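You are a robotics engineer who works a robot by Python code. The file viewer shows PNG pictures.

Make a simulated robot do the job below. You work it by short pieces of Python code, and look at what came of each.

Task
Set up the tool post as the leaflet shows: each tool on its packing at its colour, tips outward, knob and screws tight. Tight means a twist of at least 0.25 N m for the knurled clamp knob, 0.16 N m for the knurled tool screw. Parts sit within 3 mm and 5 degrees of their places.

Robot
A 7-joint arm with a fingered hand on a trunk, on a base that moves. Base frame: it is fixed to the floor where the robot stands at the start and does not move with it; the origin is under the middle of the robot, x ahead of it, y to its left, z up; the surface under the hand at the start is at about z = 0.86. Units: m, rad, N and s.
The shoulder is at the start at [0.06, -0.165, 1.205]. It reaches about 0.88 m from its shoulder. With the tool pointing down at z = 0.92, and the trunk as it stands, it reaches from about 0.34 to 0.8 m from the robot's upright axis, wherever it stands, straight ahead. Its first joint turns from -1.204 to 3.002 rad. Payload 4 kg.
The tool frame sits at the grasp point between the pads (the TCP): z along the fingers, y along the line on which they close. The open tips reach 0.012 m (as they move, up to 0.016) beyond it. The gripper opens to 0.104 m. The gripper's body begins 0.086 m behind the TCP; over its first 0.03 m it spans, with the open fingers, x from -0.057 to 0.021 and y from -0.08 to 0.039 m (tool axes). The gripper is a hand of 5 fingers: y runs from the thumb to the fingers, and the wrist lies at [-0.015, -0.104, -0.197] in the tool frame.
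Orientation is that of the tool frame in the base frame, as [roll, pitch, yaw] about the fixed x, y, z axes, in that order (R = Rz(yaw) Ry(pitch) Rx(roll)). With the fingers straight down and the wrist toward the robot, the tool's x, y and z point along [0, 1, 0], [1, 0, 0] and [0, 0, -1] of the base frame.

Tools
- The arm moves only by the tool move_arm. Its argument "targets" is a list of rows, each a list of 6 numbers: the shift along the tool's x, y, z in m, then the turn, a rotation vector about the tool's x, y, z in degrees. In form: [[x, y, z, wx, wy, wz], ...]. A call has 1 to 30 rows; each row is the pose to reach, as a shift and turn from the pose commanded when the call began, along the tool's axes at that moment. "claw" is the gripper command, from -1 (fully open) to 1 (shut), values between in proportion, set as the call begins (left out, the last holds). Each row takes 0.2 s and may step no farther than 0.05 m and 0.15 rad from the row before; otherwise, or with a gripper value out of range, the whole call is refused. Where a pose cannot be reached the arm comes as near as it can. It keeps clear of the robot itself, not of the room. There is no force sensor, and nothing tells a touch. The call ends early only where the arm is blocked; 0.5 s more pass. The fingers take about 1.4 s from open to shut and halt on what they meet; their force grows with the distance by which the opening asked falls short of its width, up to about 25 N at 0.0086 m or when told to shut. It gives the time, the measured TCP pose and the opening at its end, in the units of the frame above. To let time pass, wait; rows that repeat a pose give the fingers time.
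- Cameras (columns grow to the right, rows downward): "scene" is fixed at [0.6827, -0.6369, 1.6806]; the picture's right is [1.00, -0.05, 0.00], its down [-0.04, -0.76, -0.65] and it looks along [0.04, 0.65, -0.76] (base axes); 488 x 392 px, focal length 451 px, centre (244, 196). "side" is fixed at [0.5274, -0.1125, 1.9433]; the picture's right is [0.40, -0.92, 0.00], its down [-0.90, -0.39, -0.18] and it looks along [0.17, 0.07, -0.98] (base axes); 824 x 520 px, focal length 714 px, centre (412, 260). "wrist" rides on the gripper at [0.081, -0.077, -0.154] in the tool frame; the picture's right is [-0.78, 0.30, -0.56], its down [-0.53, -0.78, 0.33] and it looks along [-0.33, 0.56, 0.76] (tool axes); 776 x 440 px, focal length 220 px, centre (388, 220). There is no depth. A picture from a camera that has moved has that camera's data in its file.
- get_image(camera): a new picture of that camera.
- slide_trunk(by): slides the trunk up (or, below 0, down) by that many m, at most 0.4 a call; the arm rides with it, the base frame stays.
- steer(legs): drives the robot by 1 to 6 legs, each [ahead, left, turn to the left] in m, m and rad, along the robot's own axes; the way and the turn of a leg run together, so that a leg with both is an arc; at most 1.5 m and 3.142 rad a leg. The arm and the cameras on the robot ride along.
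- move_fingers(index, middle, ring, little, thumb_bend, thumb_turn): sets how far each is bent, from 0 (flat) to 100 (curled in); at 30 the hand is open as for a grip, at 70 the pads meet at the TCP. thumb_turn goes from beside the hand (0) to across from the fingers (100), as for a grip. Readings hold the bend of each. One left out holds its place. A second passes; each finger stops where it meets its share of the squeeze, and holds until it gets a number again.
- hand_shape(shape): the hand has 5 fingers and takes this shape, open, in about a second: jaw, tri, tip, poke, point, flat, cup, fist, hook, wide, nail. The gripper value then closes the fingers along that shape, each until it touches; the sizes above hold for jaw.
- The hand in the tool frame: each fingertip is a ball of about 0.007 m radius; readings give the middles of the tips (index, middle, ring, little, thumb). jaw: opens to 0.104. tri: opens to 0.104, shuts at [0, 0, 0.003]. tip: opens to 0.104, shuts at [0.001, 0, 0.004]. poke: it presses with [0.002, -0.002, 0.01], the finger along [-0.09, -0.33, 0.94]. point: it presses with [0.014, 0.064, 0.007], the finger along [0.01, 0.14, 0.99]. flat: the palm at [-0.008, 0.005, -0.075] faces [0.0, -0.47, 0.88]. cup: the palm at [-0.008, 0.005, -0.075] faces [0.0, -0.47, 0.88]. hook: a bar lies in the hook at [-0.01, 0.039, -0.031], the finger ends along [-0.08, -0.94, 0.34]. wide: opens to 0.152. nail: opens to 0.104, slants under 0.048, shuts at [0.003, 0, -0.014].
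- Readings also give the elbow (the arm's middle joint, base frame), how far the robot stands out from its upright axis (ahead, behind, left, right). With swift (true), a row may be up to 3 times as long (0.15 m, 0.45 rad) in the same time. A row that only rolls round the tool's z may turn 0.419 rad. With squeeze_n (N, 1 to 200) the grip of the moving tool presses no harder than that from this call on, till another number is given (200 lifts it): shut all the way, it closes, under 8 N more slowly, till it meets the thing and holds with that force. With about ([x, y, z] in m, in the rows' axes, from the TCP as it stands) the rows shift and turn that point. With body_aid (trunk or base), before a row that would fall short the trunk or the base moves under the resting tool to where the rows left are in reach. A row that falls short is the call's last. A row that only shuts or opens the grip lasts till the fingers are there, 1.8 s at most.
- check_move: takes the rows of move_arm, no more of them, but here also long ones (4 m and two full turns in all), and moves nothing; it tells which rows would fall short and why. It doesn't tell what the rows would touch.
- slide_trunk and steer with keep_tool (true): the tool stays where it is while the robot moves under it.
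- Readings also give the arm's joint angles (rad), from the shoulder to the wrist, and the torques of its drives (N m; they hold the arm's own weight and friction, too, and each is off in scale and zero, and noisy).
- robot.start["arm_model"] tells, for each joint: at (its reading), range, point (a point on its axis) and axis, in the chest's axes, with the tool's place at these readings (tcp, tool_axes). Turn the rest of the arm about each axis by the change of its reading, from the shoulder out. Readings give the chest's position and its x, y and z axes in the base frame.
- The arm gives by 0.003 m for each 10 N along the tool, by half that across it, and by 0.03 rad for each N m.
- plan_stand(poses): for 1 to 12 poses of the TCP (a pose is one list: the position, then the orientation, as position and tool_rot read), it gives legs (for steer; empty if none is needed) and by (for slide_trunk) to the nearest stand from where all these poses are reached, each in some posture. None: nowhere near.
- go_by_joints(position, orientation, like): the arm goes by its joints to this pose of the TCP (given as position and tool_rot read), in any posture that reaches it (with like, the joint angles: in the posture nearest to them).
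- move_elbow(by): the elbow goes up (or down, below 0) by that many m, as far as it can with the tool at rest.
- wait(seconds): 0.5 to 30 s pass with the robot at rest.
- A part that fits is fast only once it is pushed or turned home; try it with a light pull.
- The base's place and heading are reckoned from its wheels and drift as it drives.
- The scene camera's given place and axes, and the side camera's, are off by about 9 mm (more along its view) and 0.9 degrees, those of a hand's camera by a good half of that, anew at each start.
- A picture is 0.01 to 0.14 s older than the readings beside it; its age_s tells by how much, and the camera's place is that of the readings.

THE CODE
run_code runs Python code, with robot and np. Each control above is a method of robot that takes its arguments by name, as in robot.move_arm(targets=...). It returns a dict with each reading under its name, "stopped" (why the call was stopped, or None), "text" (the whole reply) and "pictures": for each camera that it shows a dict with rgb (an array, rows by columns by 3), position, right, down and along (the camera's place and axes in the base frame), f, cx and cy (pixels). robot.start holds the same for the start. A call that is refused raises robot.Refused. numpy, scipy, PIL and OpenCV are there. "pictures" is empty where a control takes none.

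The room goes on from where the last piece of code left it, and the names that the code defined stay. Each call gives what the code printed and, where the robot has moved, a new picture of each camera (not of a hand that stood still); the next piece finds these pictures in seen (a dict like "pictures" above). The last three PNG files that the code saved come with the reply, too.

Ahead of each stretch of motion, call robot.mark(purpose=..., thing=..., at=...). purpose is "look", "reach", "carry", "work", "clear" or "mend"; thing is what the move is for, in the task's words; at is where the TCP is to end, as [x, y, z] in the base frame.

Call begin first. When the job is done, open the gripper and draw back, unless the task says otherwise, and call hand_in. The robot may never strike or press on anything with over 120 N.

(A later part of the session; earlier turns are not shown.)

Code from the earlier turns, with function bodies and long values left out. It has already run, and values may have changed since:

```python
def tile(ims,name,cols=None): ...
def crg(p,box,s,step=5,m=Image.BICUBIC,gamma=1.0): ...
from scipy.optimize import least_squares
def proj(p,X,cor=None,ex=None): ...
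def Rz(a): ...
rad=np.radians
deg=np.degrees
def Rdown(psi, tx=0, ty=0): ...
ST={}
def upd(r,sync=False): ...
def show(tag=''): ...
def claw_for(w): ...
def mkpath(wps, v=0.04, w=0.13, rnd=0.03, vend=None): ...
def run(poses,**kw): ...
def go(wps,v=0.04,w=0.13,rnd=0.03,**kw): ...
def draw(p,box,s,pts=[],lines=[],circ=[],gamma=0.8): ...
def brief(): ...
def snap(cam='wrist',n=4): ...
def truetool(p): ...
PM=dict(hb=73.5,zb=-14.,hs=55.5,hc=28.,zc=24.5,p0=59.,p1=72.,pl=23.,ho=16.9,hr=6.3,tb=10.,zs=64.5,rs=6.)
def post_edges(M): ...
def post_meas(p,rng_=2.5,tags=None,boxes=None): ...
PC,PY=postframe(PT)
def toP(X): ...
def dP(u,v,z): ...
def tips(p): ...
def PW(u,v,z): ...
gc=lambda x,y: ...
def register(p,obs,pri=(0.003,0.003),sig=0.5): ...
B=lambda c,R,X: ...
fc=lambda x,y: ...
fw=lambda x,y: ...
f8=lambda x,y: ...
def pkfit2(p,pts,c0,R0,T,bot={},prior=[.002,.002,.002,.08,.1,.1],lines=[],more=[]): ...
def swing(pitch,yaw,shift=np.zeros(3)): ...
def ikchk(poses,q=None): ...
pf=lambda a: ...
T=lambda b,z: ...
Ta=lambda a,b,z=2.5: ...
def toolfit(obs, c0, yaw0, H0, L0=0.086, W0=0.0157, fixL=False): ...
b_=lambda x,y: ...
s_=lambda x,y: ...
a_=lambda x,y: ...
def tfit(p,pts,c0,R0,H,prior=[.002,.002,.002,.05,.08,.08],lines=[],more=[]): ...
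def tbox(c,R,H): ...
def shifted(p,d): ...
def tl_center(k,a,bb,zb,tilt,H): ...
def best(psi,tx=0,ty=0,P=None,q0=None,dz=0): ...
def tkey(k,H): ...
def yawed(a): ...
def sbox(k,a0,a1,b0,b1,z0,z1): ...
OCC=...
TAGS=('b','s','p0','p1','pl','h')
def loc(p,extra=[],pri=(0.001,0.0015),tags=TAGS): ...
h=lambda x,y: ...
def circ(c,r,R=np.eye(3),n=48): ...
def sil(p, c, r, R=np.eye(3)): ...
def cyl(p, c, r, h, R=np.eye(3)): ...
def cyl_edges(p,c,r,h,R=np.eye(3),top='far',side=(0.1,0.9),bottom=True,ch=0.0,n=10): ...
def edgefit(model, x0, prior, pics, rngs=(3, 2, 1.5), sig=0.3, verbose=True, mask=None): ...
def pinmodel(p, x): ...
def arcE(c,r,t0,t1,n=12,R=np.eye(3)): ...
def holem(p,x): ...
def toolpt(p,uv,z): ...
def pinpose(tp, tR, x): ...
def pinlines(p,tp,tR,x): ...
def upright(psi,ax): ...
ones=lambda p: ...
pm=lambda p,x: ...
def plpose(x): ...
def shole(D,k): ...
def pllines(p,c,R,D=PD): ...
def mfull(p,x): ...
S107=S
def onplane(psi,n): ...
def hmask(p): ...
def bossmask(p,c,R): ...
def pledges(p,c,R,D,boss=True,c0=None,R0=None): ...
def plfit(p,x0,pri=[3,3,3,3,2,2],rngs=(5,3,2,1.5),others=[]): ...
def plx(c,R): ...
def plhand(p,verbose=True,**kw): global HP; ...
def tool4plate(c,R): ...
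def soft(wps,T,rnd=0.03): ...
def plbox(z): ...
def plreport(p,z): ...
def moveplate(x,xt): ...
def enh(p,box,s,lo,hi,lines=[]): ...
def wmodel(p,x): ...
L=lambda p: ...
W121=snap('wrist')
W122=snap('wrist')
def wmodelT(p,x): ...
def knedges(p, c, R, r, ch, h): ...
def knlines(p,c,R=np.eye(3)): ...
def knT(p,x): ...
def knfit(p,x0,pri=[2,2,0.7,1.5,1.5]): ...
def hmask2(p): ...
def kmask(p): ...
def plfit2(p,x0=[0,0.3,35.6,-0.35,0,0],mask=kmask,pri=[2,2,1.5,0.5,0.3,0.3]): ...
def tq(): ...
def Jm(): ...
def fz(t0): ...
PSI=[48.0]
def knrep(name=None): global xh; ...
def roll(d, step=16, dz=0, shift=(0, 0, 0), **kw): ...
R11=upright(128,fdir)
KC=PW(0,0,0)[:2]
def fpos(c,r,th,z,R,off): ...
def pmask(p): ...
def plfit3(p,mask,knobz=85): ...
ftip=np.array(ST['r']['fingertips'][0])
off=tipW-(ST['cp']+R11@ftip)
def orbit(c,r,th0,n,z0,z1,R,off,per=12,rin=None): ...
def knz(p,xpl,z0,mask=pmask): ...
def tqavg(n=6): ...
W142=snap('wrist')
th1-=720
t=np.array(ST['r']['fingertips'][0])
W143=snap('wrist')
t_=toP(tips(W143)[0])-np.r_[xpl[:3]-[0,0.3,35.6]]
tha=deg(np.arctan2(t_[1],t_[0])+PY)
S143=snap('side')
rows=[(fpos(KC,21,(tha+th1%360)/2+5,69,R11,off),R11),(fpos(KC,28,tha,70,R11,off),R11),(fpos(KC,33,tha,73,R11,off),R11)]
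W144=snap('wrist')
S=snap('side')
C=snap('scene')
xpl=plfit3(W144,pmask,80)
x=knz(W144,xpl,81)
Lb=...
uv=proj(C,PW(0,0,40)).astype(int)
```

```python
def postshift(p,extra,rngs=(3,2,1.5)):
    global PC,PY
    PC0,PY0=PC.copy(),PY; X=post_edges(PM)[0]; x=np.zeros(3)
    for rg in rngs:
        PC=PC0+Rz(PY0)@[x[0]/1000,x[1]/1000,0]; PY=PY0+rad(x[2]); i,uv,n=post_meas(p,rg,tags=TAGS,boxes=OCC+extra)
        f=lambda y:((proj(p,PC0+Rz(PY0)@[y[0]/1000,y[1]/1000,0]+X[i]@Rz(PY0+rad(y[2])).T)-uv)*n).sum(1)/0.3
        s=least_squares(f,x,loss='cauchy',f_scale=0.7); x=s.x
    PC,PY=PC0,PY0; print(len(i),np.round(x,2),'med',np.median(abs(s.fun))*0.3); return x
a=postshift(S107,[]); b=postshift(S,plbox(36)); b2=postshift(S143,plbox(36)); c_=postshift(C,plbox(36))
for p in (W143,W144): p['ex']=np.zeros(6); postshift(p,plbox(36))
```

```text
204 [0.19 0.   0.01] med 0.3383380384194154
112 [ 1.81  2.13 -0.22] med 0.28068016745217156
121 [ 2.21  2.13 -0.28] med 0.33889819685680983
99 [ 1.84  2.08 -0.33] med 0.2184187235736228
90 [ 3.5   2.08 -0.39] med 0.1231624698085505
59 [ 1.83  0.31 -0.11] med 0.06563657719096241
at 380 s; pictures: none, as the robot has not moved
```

```python
PCold,PYold=PC.copy(),PY
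PC=PC+dP(1.8,2.1,0); PY=PY+rad(-0.27); KC=PC[:2].copy()
C=snap('scene',10)
uv=proj(C,PW(0,0,55)).astype(int); box=(uv[0]-14,uv[1]-16,uv[0]+14,uv[1]+12)
def kl(p,z): return knlines(p,PW(0,0,z))+[circ(PW(0,0,51.8),0.0158),circ(PW(0,0,35.6),0.0158)]
tile([draw(C,box,22,gamma=0.55),draw(C,box,22,lines=kl(C,77),gamma=0.55),draw(C,box,22,lines=kl(C,80.6),gamma=0.55)],'a.png')
W143['ex']=np.zeros(6); xpl=plfit3(W143,pmask,80); c,R=plpose(xpl)
box=(355,190,415,250); Lw=[circ(c+[0,0,0.0162],0.0158),circ(c+[0,0,0.0137],0.0158)]
tile([draw(W143,box,11,gamma=0.5),draw(W143,box,11,lines=knlines(W143,c+[0,0,0.0412])+Lw,gamma=0.5),draw(W143,box,11,lines=knlines(W143,c+[0,0,0.045])+Lw,gamma=0.5)],'b.png')
```

```text
n [69] med 0.07 x [ 0.84 -0.28 36.21 -0.33  0.03 -0.05] sd [0.11 0.15 0.34 0.13 0.22 0.27]
at 380 s; pictures: a.png, b.png
```

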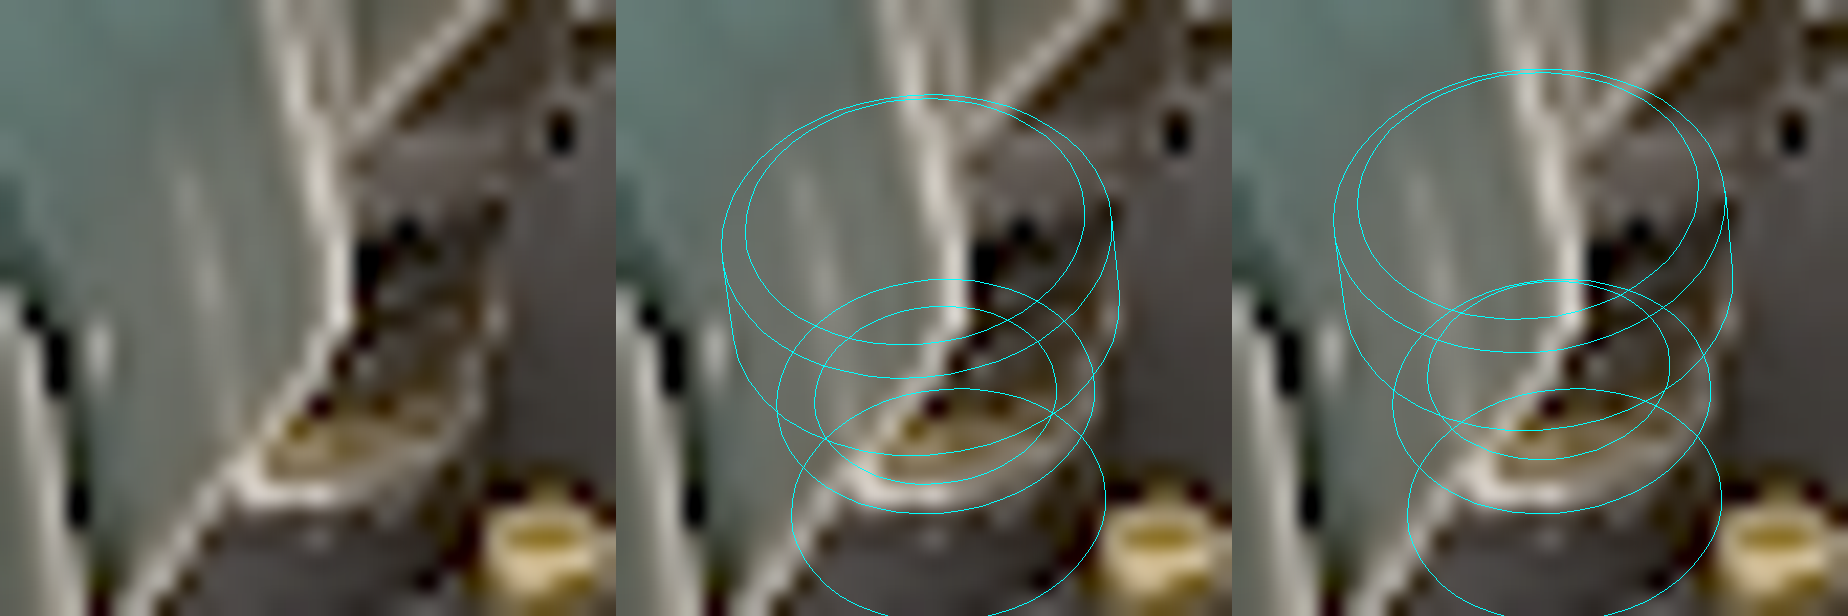

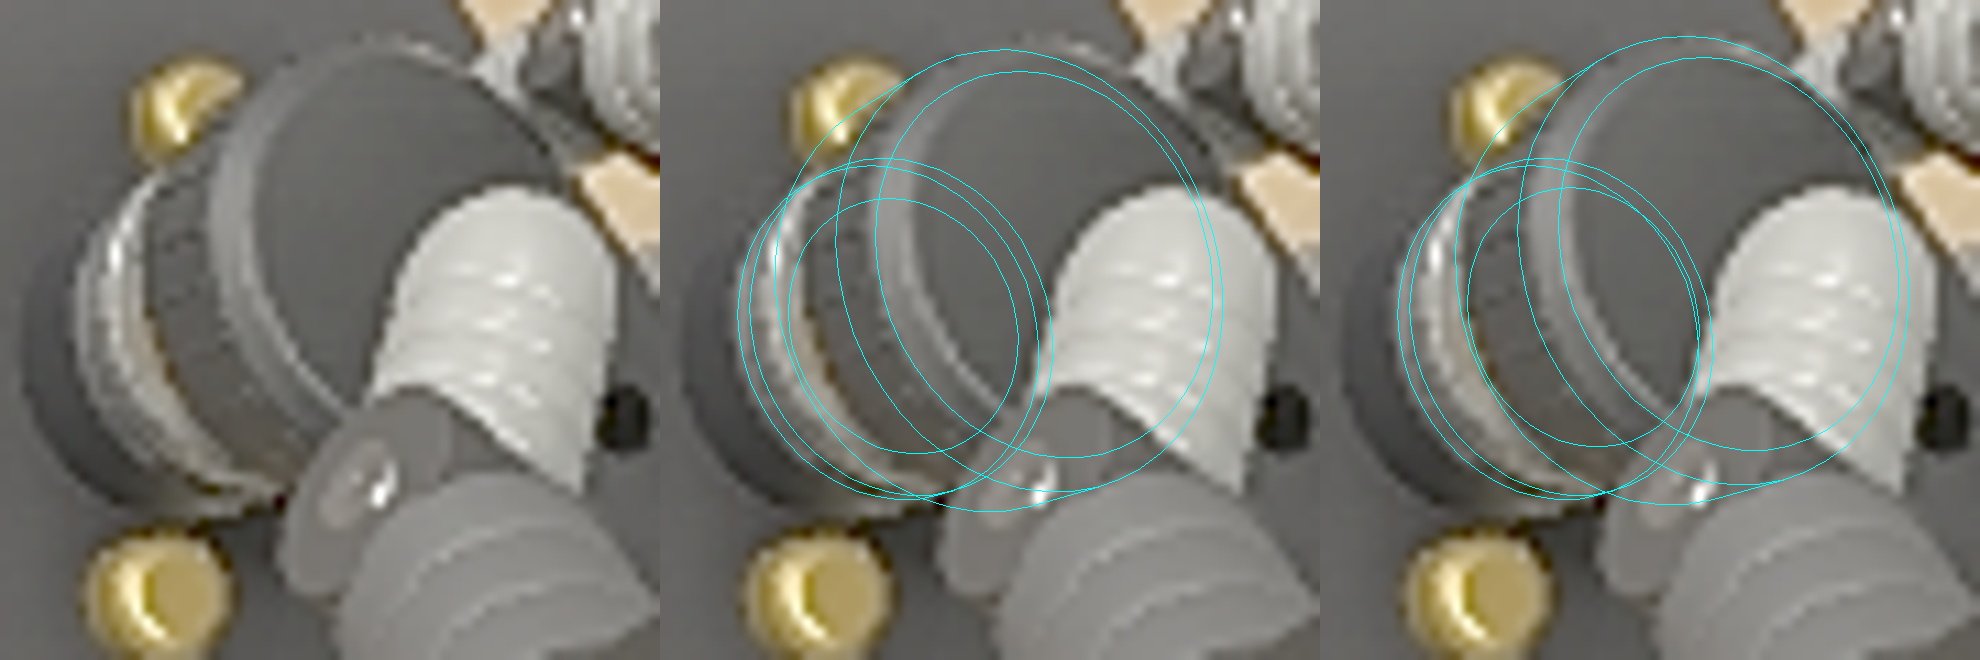

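```python
R12=Rdown(175); top=81.0
hov=PW(0,0,top+17)-np.array([0.0,0,0.0005])
wps=[(fpos(KC,36,tha,97,R11,off),R11),(hov+[0,0,0.003],R12)]
path=mkpath(wps,v=0.02,w=0.14,rnd=0.008); ikchk(path); print(np.round([toP(p+R@ftip) for p,R in path]))
robot.mark(purpose='mend',thing='clamp knob',at=list(map(float,PW(0,0,top-3.6))))
run(path); PSI[0]=175-360; show()
upd(robot.hand_shape(shape='tri'))
roll(-(48-PSI[0]),step=23.5,shift=np.array([-0.0003,-0.0004,0]),claw=claw_for(0.05),squeeze_n=15); show(); print(ST['r']['fingertips'])
W145=snap('wrist'); C=snap('scene'); xpl=plfit3(W145,hmask,81); x=knz(W145,xpl,81,mask=hmask); tp,tR=truetool(W145); print('knob in tool',tR.T@(PW(*x)-tp)*1000)
uv=proj(C,PW(0,0,55)).astype(int); box=(uv[0]-15,uv[1]-18,uv[0]+15,uv[1]+12)
tile([draw(W145,(335,230,415,310),11,lines=knlines(W145,PW(*x)),gamma=0.5),draw(C,box,29,gamma=0.55)],'a.png')
```

```text
ik [(True, np.float64(0.67)), (True, np.float64(0.66)), (True, np.float64(0.6)), (True, np.float64(0.54)), (True, np.float64(0.49)), (True, np.float64(0.44)), (True, np.float64(0.39)), (True, np.float64(0.35)), (True, np.float64(0.33))] (True, np.float64(0.33)) [ 1.8   0.8  -2.    1.29 -0.77  1.67  1.07]
[[-22.  26.  84.]
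 [-25.  29.  98.]
 [-33.  27.  98.]
 [-40.  25.  99.]
 [-47.  23.  99.]
 [-53.  20. 100.]
 [-58.  16. 100.]
 [-62.  12. 100.]
 [-64.  10. 101.]]
 t 382.4 p [0.6293 0.0186 0.9994] psi 175.2 err mm [-0.3  0.6  0.8] deg [-0.32 -0.11 -0.23] w 0.096 stop None q [1.796, 0.808, -1.977, 1.311, -0.78, 1.677, 1.091]
 t 386.6 p [0.6295 0.0172 0.9999] psi 48.1 err mm [ 0.2 -0.4  1.3] deg [ 0.09  0.06 -0.14] w 0.0495 stop None q [2.046, 1.243, -2.145, 2.105, -1.936, 0.871, -2.395]
[[0.0081, 0.0322, 0.0039], [-0.0085, 0.0314, 0.0038], [-0.0254, -0.007, -0.055], [-0.036, -0.0091, -0.0616], [-0.0001, -0.0328, 0.0019]]
  n [83] med 0.08 x [-0.51 -0.45 37.32 -0.12 -0.03 -0.04] sd [0.13 0.11 0.33 0.11 0.24 0.2 ]
  n [30] med 0.28 x [-0.46 -0.01 82.49] sd [0.14 0.19 0.39]
  knob top rel 80.78
knob in tool [-0.3335  1.1195 19.116 ]
at 387 s; pictures: scene, wrist, side, a.png
```

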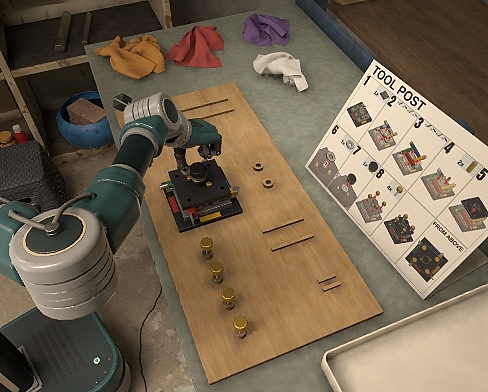

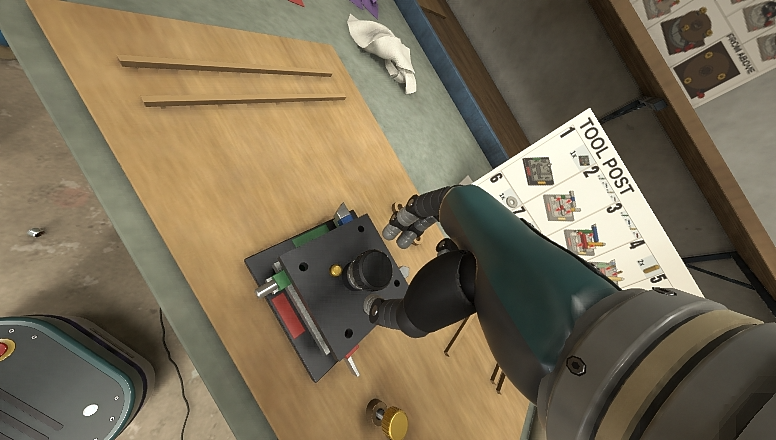

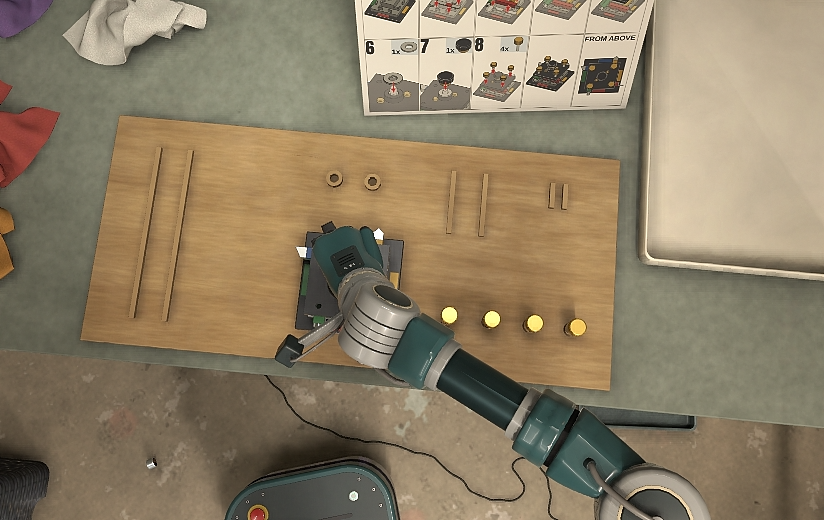

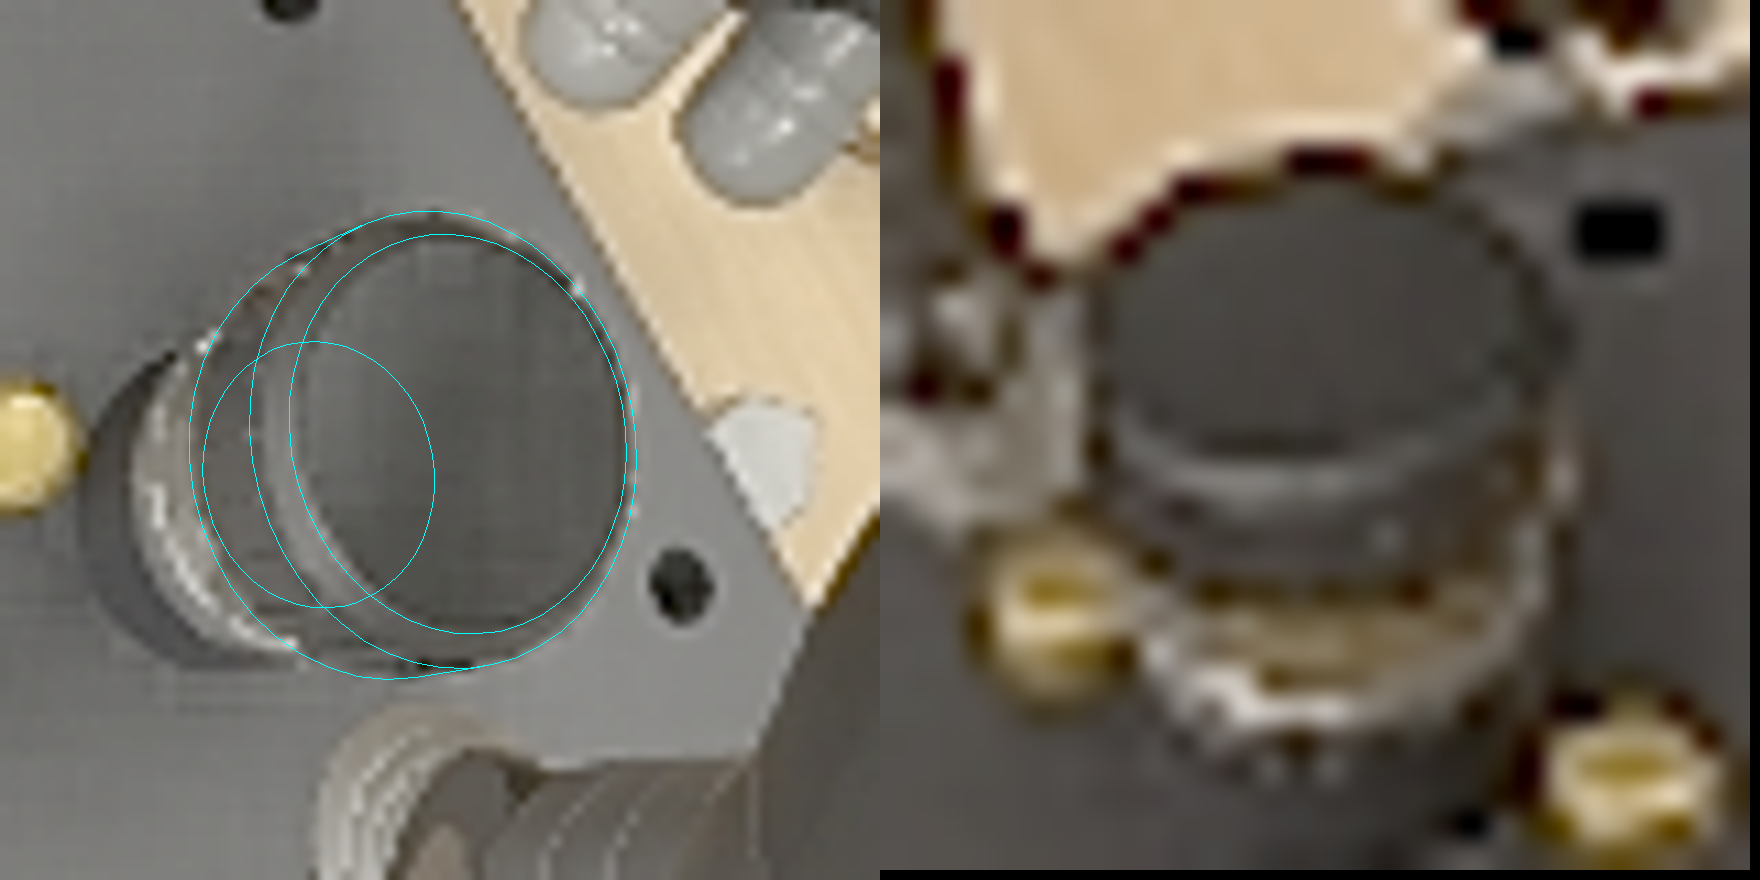

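```python
R=ST['cR'].copy(); g=ST['cp']+R@np.array([-0.0002,0.0006,0.0227])
robot.mark(purpose='work',thing='clamp knob',at=list(map(float,g)))
go([(g,R)],v=0.012,claw=claw_for(0.046)); run([(g,R)]*2,claw=1,squeeze_n=15); show(); print(ST['r']['fingertips'],tq())
Wa=snap('wrist')
roll(40,step=12,dz=0.3); show(); print(ST['r']['fingertips'],tq()); Wb=knrep()
tile([crg(Wa,(350,230,420,300),12,gamma=0.45),crg(Wb,(350,230,420,300),12,gamma=0.45)],'a.png')
```

```text
t 389.0 p [0.6302 0.0175 0.9755] psi 48.0 err mm [ 0.3 -0.4 -0.4] deg [ 0.26 -0.   -0.03] w 0.0321 stop None q [1.988, 1.236, -2.157, 2.096, -2.002, 0.827, -2.356]
[[0.0094, 0.0229, 0.004], [-0.0082, 0.0235, 0.0033], [-0.025, -0.0069, -0.0586], [-0.0363, -0.0075, -0.0651], [0.0001, -0.0235, 0.0033]] [ 9.93 -2.84  8.34  0.22  0.04 -0.48  0.04]
 t 390.4 p [0.6299 0.0189 0.9763] psi 8.2 err mm [0.  1.  0.7] deg [-0.38  0.23 -0.2 ] w 0.0304 stop None q [1.899, 1.063, -2.084, 2.161, -2.243, 1.307, -1.457]
[[0.009, 0.022, 0.0039], [-0.008, 0.0225, 0.0032], [-0.0248, -0.0049, -0.0659], [-0.0367, -0.0054, -0.0711], [-0.0011, -0.0228, 0.0032]] [10.92 -1.04  8.14 -1.17 -0.63  0.26 -0.02]
  n [65] med 0.08 x [ 0.47  0.05 35.44 -0.12  0.01  0.06] sd [0.18 0.13 0.36 0.13 0.22 0.25]
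  n [27] med 0.22 x [-1.35  2.03 -0.1  -1.2  -3.96] sd [0.54 0.75 1.34 1.4  1.82]
  knob top rel. plate [ 2.09 -1.06 76.96]
at 390 s; pictures: scene, wrist, side, a.png
```

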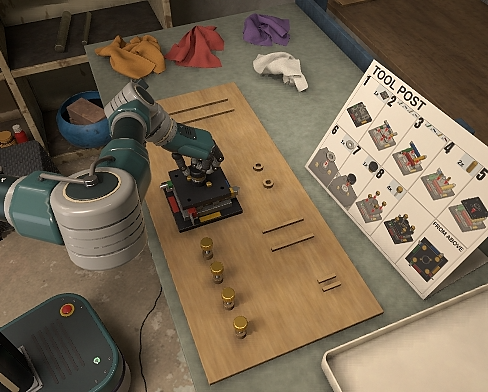

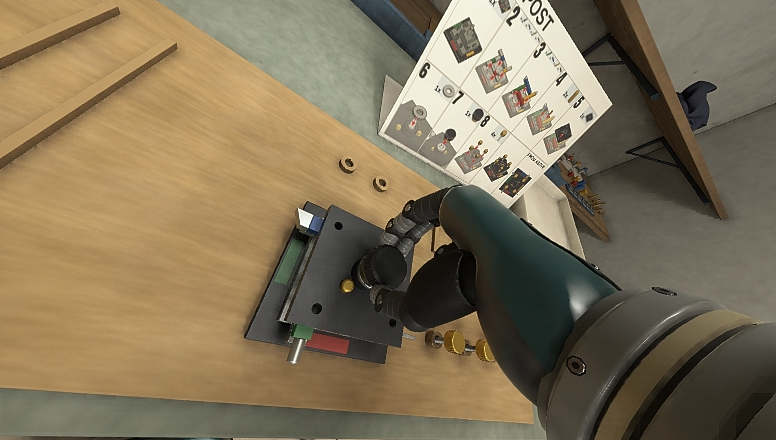

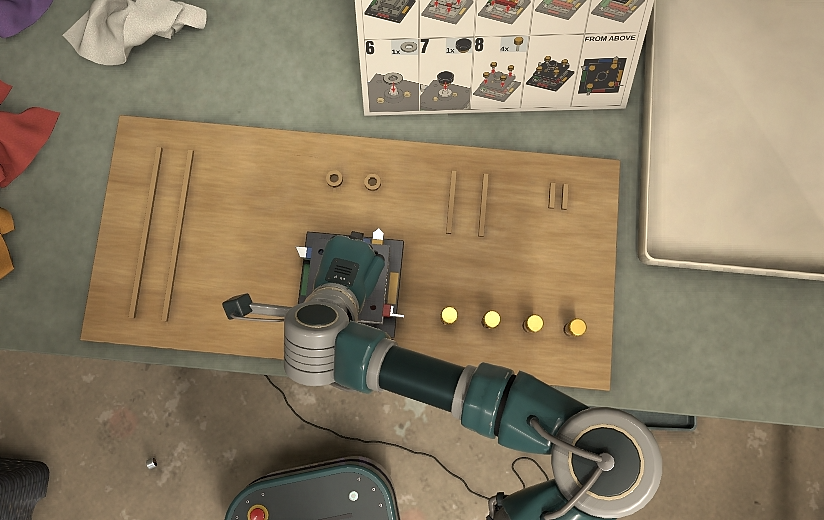

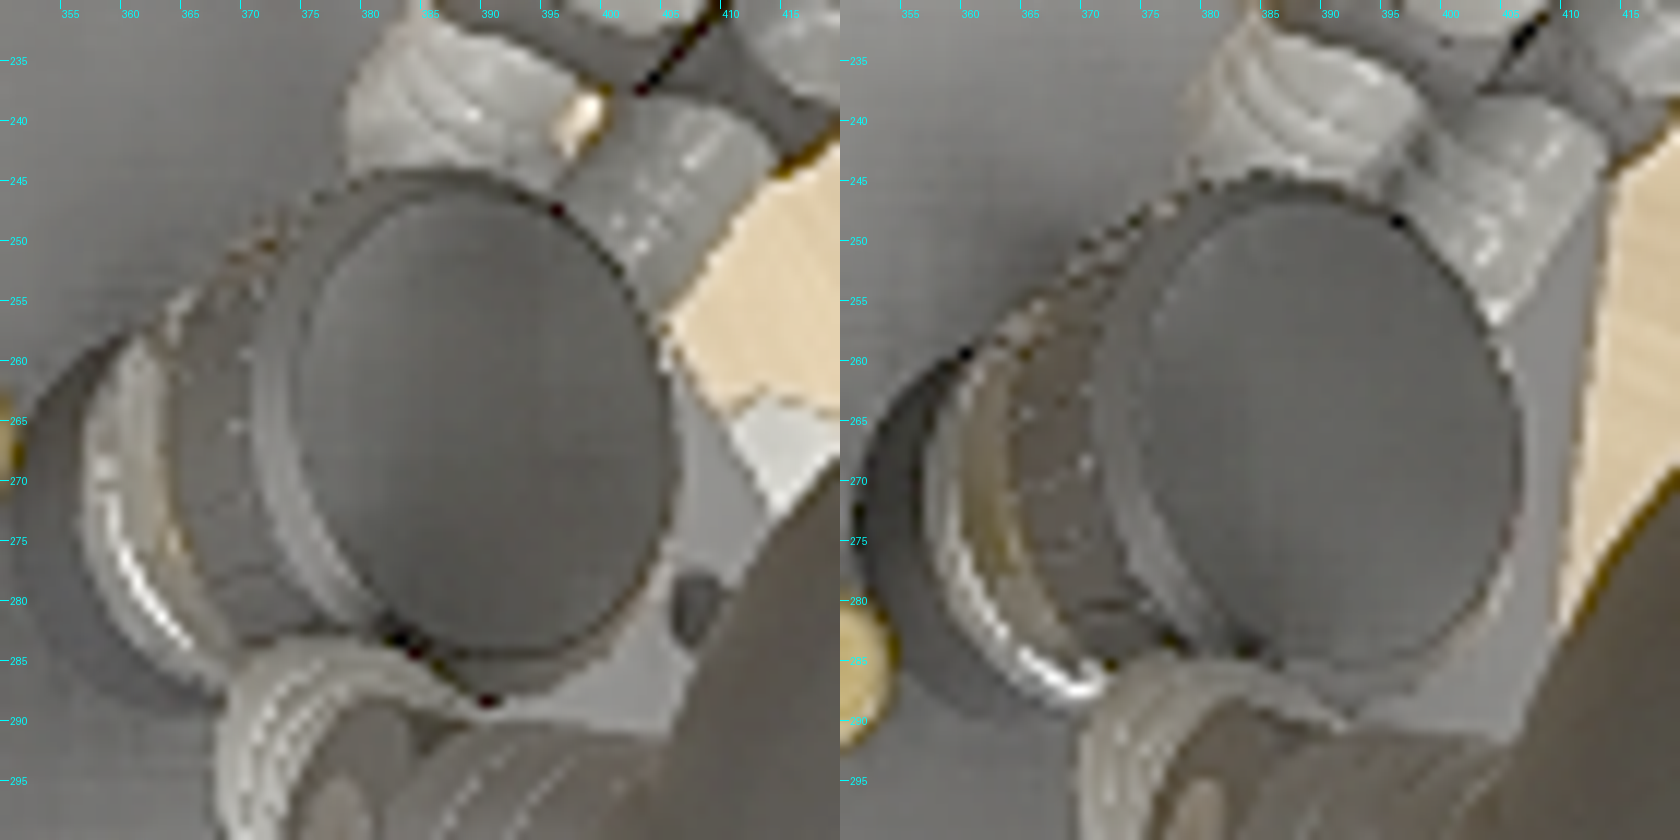

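```python
def roll(d,step=16,dz=0,shift=(0,0,0),pre=0,**kw):
    # turn clockwise (seen from above) by d degrees about the tool's z; the small shift goes with the first turning row; pre: rows for the fingers first
    a=abs(d); first=min(8.0,a); last=min(step*0.5,a-first); n=int(np.ceil((a-first-last)/step-1e-9))
    inc=[first]+([(a-first-last)/n]*n if n>0 else [])+([last] if last>0 else []); s=np.sign(d)*np.cumsum(inc); assert len(s)+pre<=30
    sh=ST['cR'].T@np.array(shift,float)+[0,0,dz/1000.]
    r=robot.move_arm(targets=[[0.]*6]*pre+[[*map(float,sh),0,0,float(k)] for k in s],**kw)
    ST['cp']=ST['cp']+ST['cR']@sh; ST['cR']=ST['cR']@Rz(rad(d)); upd(r); PSI[0]-=d
    if r['stopped'] or 'short' in r['text'].lower(): print('!!',r['stopped'],r['text'][:700]); return False
    return True
def twist():
    t=np.array(ST['r']['fingertips'])*1000; return (t[0,0]+t[1,0])/2-t[4,0]
def knh(z0):
    p=snap('wrist'); xpl=plfit3(p,hmask,z0); x=knz(p,xpl,z0,mask=hmask2); tp,tR=truetool(p); print('  knob in tool',np.round(tR.T@(PW(*x)-tp)*1000,1)); return p
roll(270,step=19,dz=1.0); show(); print('twist',twist(),tq())
roll(-310,step=23.5,dz=0.0,pre=1,claw=claw_for(0.045)); show(); W146=knh(79.3)
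```

```text
t 394.0 p [0.6208 0.0229 0.9746] psi 98.7 err mm [-9.1  5.  -0. ] deg [ 0.04  1.09 -0.69] w 0.0041 stop None q [1.958, 1.162, -2.175, 1.784, -0.979, 0.806, 2.316]
twist 4.05 [12.69  3.54  7.87 -9.32 -2.49 -1.16 -0.61]
 t 399.2 p [0.6306 0.0192 0.9759] psi 48.4 err mm [0.7 1.3 1.3] deg [-0.09 -0.17 -0.37] w 0.0471 stop None q [1.963, 1.234, -2.142, 2.096, -2.019, 0.824, -2.353]
  n [69] med 0.07 x [-0.12 -1.26 36.27 -0.25  0.02 -0.06] sd [0.12 0.1  0.3  0.11 0.25 0.23]
  n [35] med 0.36 x [-0.09 -0.63 81.83] sd [0.12 0.16 0.34]
  knob top rel 81.16
  knob in tool [-0.6 -0.6 -4.6]
at 399 s; pictures: scene, wrist, side
```

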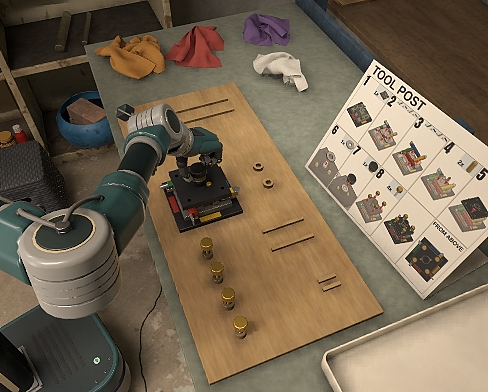

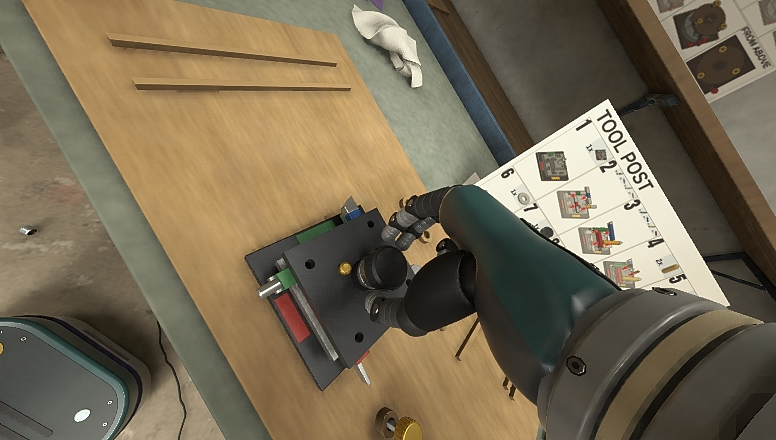

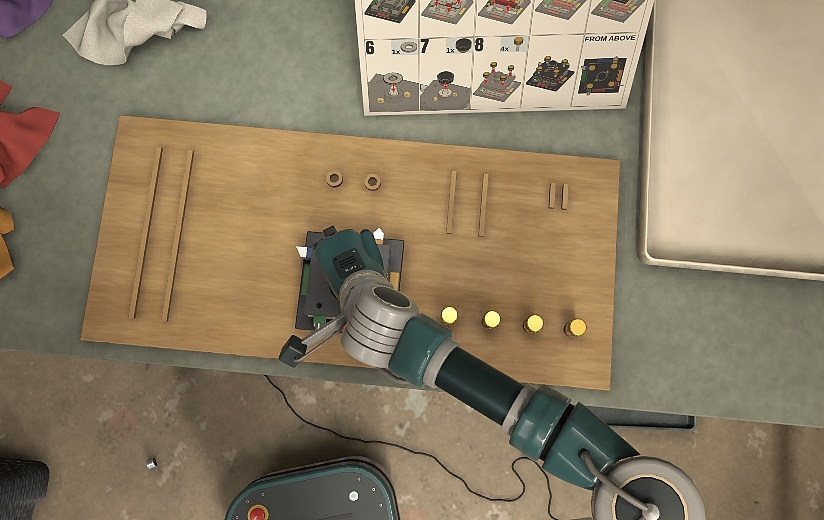

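```python
S=snap('side'); C=snap('scene',12); a=postshift(S,plbox(36)); a=postshift(C,plbox(36)); W146['ex']=np.zeros(6); a=postshift(W146,plbox(36))
W146=snap('wrist',10)
uv=proj(C,PW(0,0,55)).astype(int); box=(uv[0]-15,uv[1]-18,uv[0]+15,uv[1]+12)
tile([draw(W146,(340,235,410,305),13,gamma=0.5),draw(C,box,29,gamma=0.55)],'a.png')
tile([crg(W121,(315,15,445,120),8,step=20),crg(W122,(385,10,515,115),7,step=20)],'b.png')
```

```text
111 [ 0.47 -0.3  -0.02] med 0.27501120357359327
122 [ 0.35 -0.46 -0.06] med 0.17551716671467169
102 [ 0.39 -1.21 -0.11] med 0.10099562800448658
at 399 s; pictures: a.png
```

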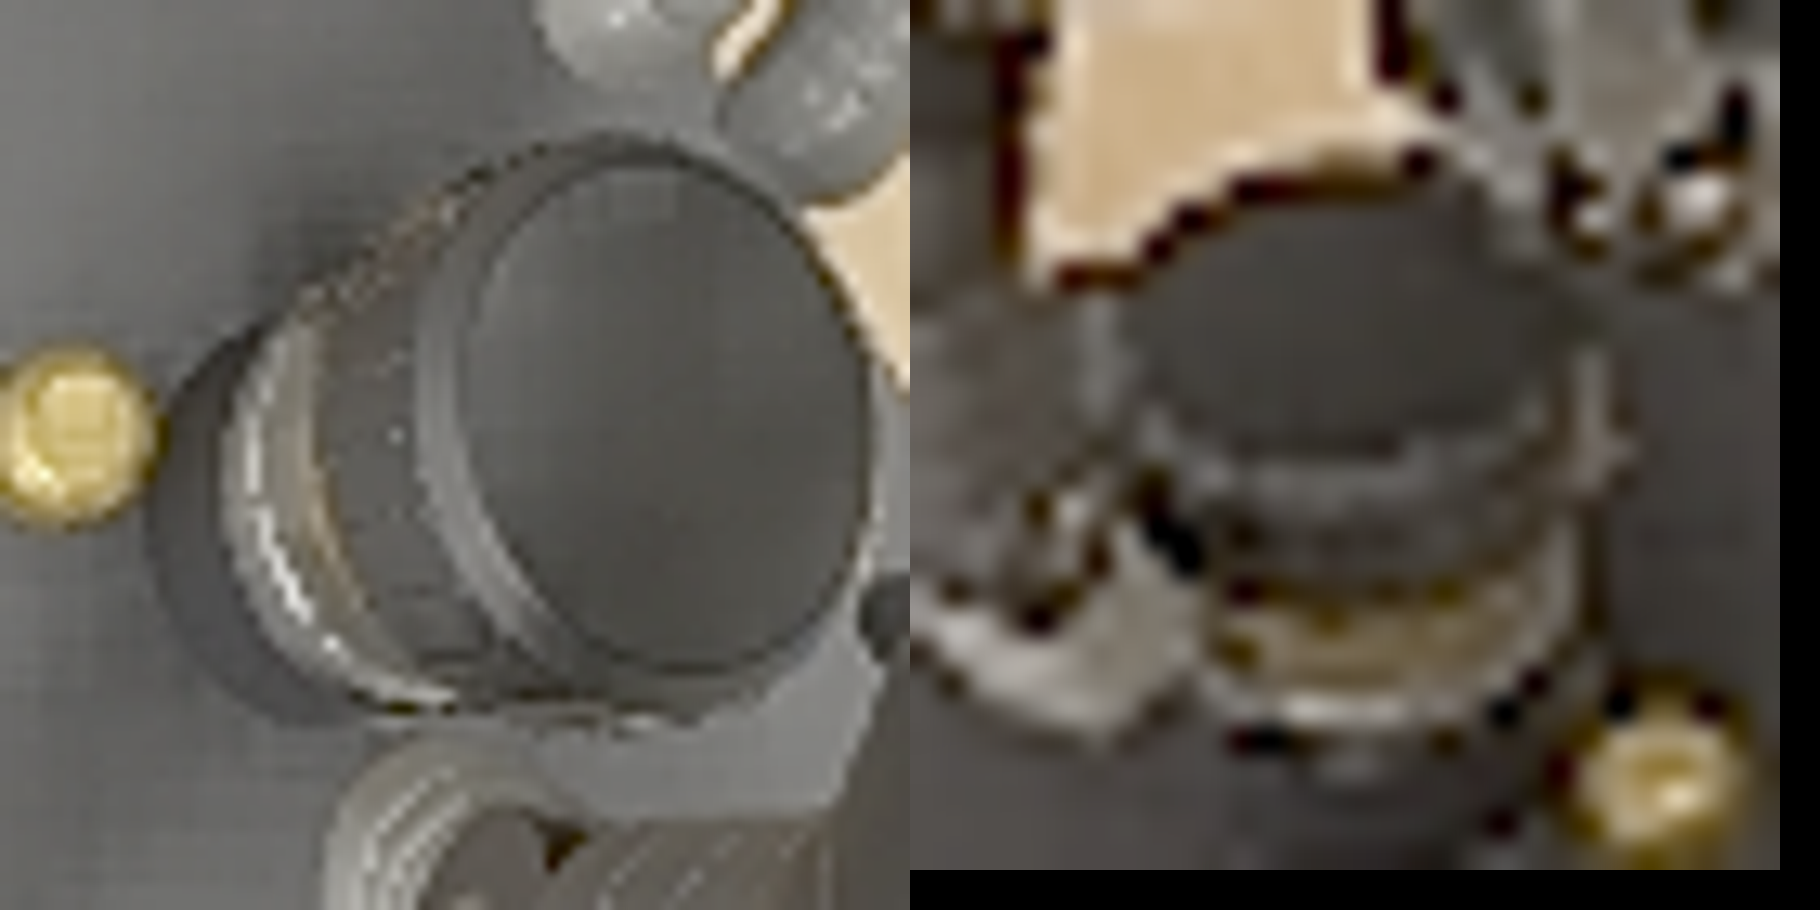

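```python
R=ST['cR'].copy(); g=ST['cp']+R@np.array([-0.0005,-0.0005,-0.0007])
robot.mark(purpose='work',thing='clamp knob',at=list(map(float,g)))
run([(g,R)]*3,claw=1,squeeze_n=20); show(); print(ST['r']['fingertips'],'twist',twist(),tq())
Ws=[snap('wrist',6)]
for k in range(3):
    roll(7.5,step=8); show(); print(ST['r']['fingertips'],'twist %.1f'%twist(),tq()); Ws.append(snap('wrist',6))
    if twist()>6: break
tile([enh(w,(352,228,412,298),8,5,90) for w in Ws],'a.png')
```

```text
t 401.0 p [0.6302 0.0177 0.9753] psi 48.1 err mm [ 0.3  0.5 -0. ] deg [-0.09  0.   -0.14] w 0.0296 stop None q [1.965, 1.241, -2.142, 2.098, -2.019, 0.824, -2.354]
[[0.0089, 0.0218, 0.0037], [-0.0087, 0.022, 0.0042], [-0.0248, -0.0069, -0.0627], [-0.0352, -0.0083, -0.0674], [-0.0002, -0.0222, 0.0028]] twist 0.30000000000000054 [ 9.96 -1.66  8.38 -0.55  0.05 -0.37 -0.03]
 t 401.6 p [0.6296 0.0194 0.9752] psi 40.7 err mm [-0.3  2.2 -0.1] deg [-0.15  0.34 -0.25] w 0.0287 stop None q [1.948, 1.225, -2.124, 2.126, -2.114, 0.901, -2.154]
[[0.008, 0.0211, 0.0037], [-0.0096, 0.0229, 0.004], [-0.0246, -0.0048, -0.0651], [-0.0372, -0.0057, -0.0702], [-0.0037, -0.0228, 0.0026]] twist 2.9 [ 9.91 -1.19  8.4  -0.98 -0.36  0.12  0.09]
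 t 402.3 p [0.6298 0.0192 0.9751] psi 33.5 err mm [-0.1  2.  -0.2] deg [-0.38  0.12 -0.47] w 0.0279 stop None q [1.93, 1.199, -2.108, 2.149, -2.185, 0.99, -1.974]
[[0.0097, 0.0209, 0.0045], [-0.0093, 0.0216, 0.0041], [-0.0253, -0.0048, -0.0663], [-0.0368, -0.0049, -0.0709], [-0.0048, -0.0217, 0.0019]] twist 5.0 [10.81 -1.05  7.22 -1.71 -0.2   0.57  0.18]
 t 403.0 p [0.6303 0.0188 0.9758] psi 26.1 err mm [0.4 1.6 0.5] deg [-0.2   0.4  -0.58] w 0.0277 stop None q [1.915, 1.169, -2.091, 2.161, -2.222, 1.084, -1.817]
[[0.0097, 0.0209, 0.0045], [-0.0093, 0.0216, 0.0041], [-0.0253, -0.0048, -0.0663], [-0.0368, -0.0049, -0.0709], [-0.0048, -0.0217, 0.0019]] twist 5.0 [10.26 -1.65  8.28 -1.09 -0.23  0.32  0.29]
at 403 s; pictures: scene, wrist, side, a.png
```

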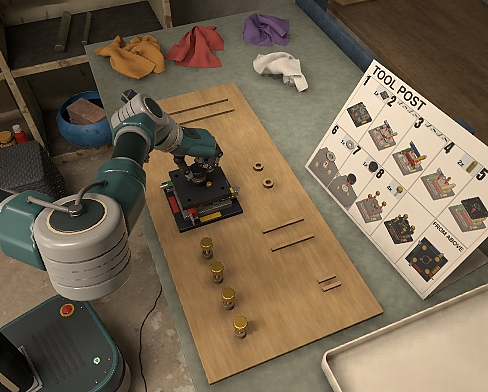

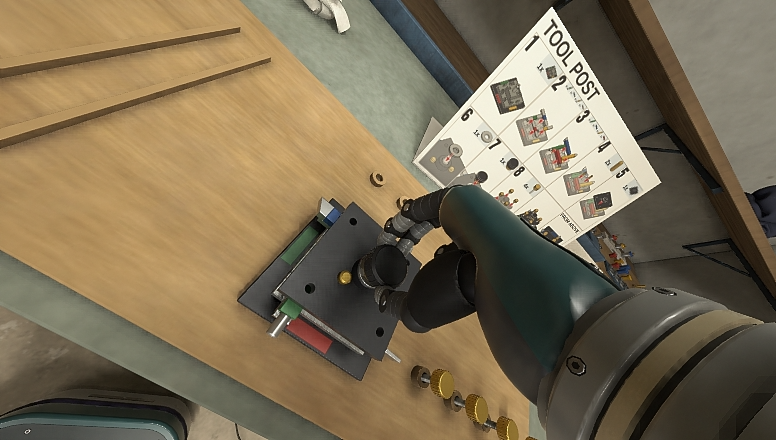

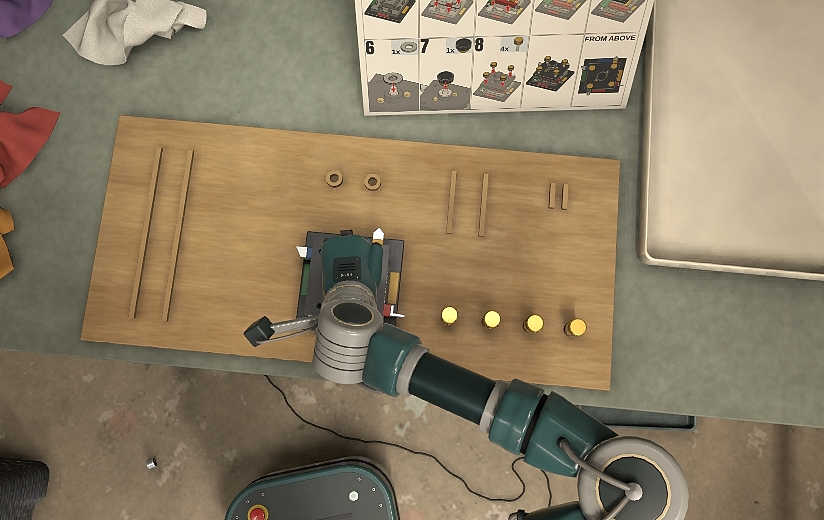

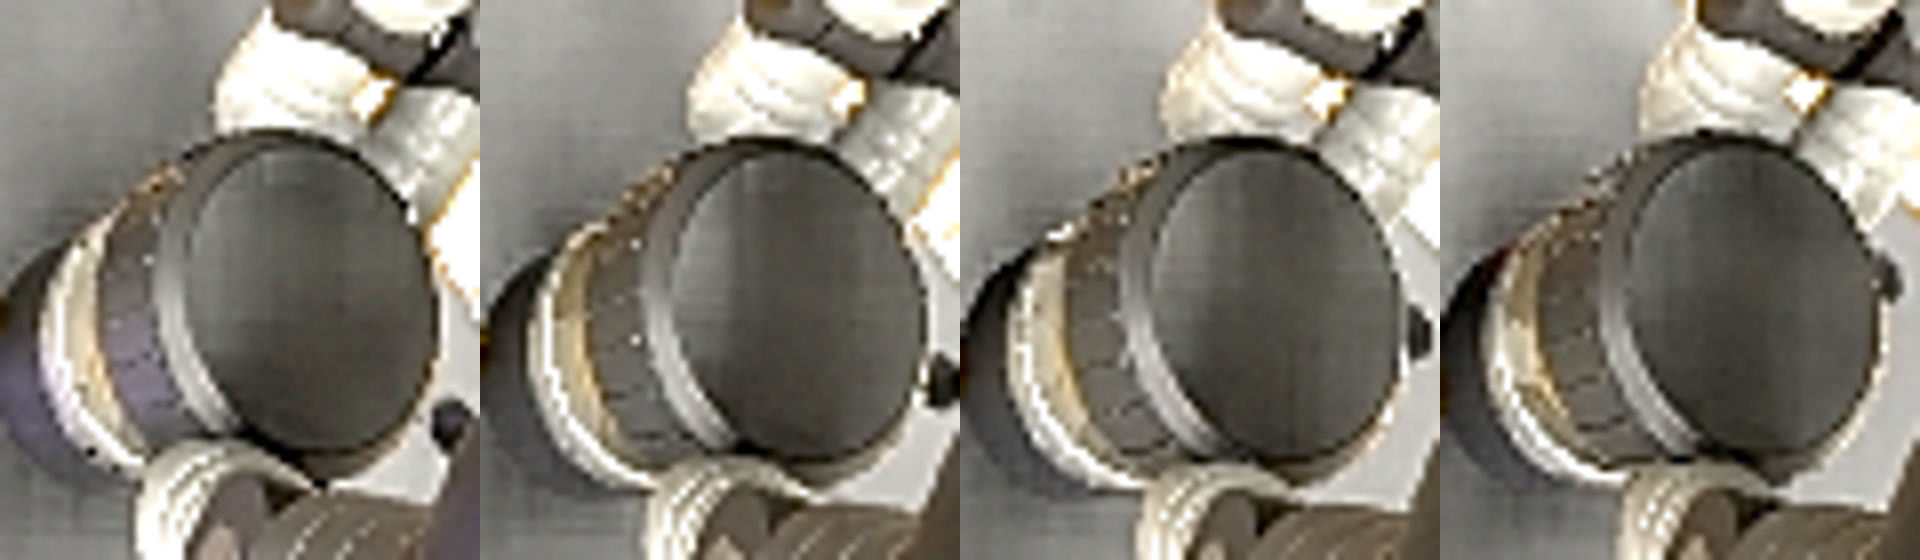

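```python
run([(ST['cp'],ST['cR'])]*2,claw=1,squeeze_n=200); show(); print(ST['r']['fingertips'],'twist %.1f'%twist(),tq()); Ws=[snap('wrist',6)]
for k in range(2):
    roll(6,step=8); show(); print(ST['r']['fingertips'],'twist %.1f'%twist(),tq()); Ws.append(snap('wrist',6))
    if twist()>8: break
tile([enh(w,(352,228,412,298),10,5,90) for w in Ws],'a.png')
```

```text
t 403.7 p [0.6304 0.0187 0.9758] psi 26.4 err mm [0.5 1.5 0.5] deg [-0.03  0.34 -0.92] w 0.026 stop None q [1.916, 1.168, -2.091, 2.159, -2.218, 1.082, -1.822]
[[0.0097, 0.0209, 0.0045], [-0.0101, 0.0218, 0.0035], [-0.0253, -0.0048, -0.0663], [-0.0368, -0.0049, -0.0709], [-0.0048, -0.0217, 0.0019]] twist 4.6 [10.45 -0.59  7.77 -0.8  -0.03  0.06  0.39]
 t 404.4 p [0.6305 0.0189 0.9758] psi 20.6 err mm [0.6 1.7 0.5] deg [-0.26  0.12 -1.08] w 0.026 stop None q [1.944, 1.131, -2.122, 2.168, -2.232, 1.147, -1.691]
[[0.0097, 0.0209, 0.0045], [-0.0101, 0.0218, 0.0035], [-0.0253, -0.0048, -0.0663], [-0.0368, -0.0049, -0.0709], [-0.004, -0.0227, 0.0018]] twist 3.8 [10.62 -0.82  7.62 -1.49 -0.19  0.79  0.45]
 t 405.1 p [0.6292 0.0185 0.9755] psi 14.9 err mm [-0.7  1.3  0.2] deg [ 0.15  0.06 -1.35] w 0.0255 stop None q [1.934, 1.096, -2.108, 2.166, -2.229, 1.227, -1.583]
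[[0.0101, 0.0202, 0.0043], [-0.0091, 0.0215, 0.0046], [-0.0253, -0.0048, -0.0663], [-0.0368, -0.0049, -0.0709], [-0.0046, -0.0217, 0.0027]] twist 5.1 [10.12 -0.1   7.85 -1.37  0.24  0.57  0.68]
at 405 s; pictures: scene, wrist, side, a.png
```

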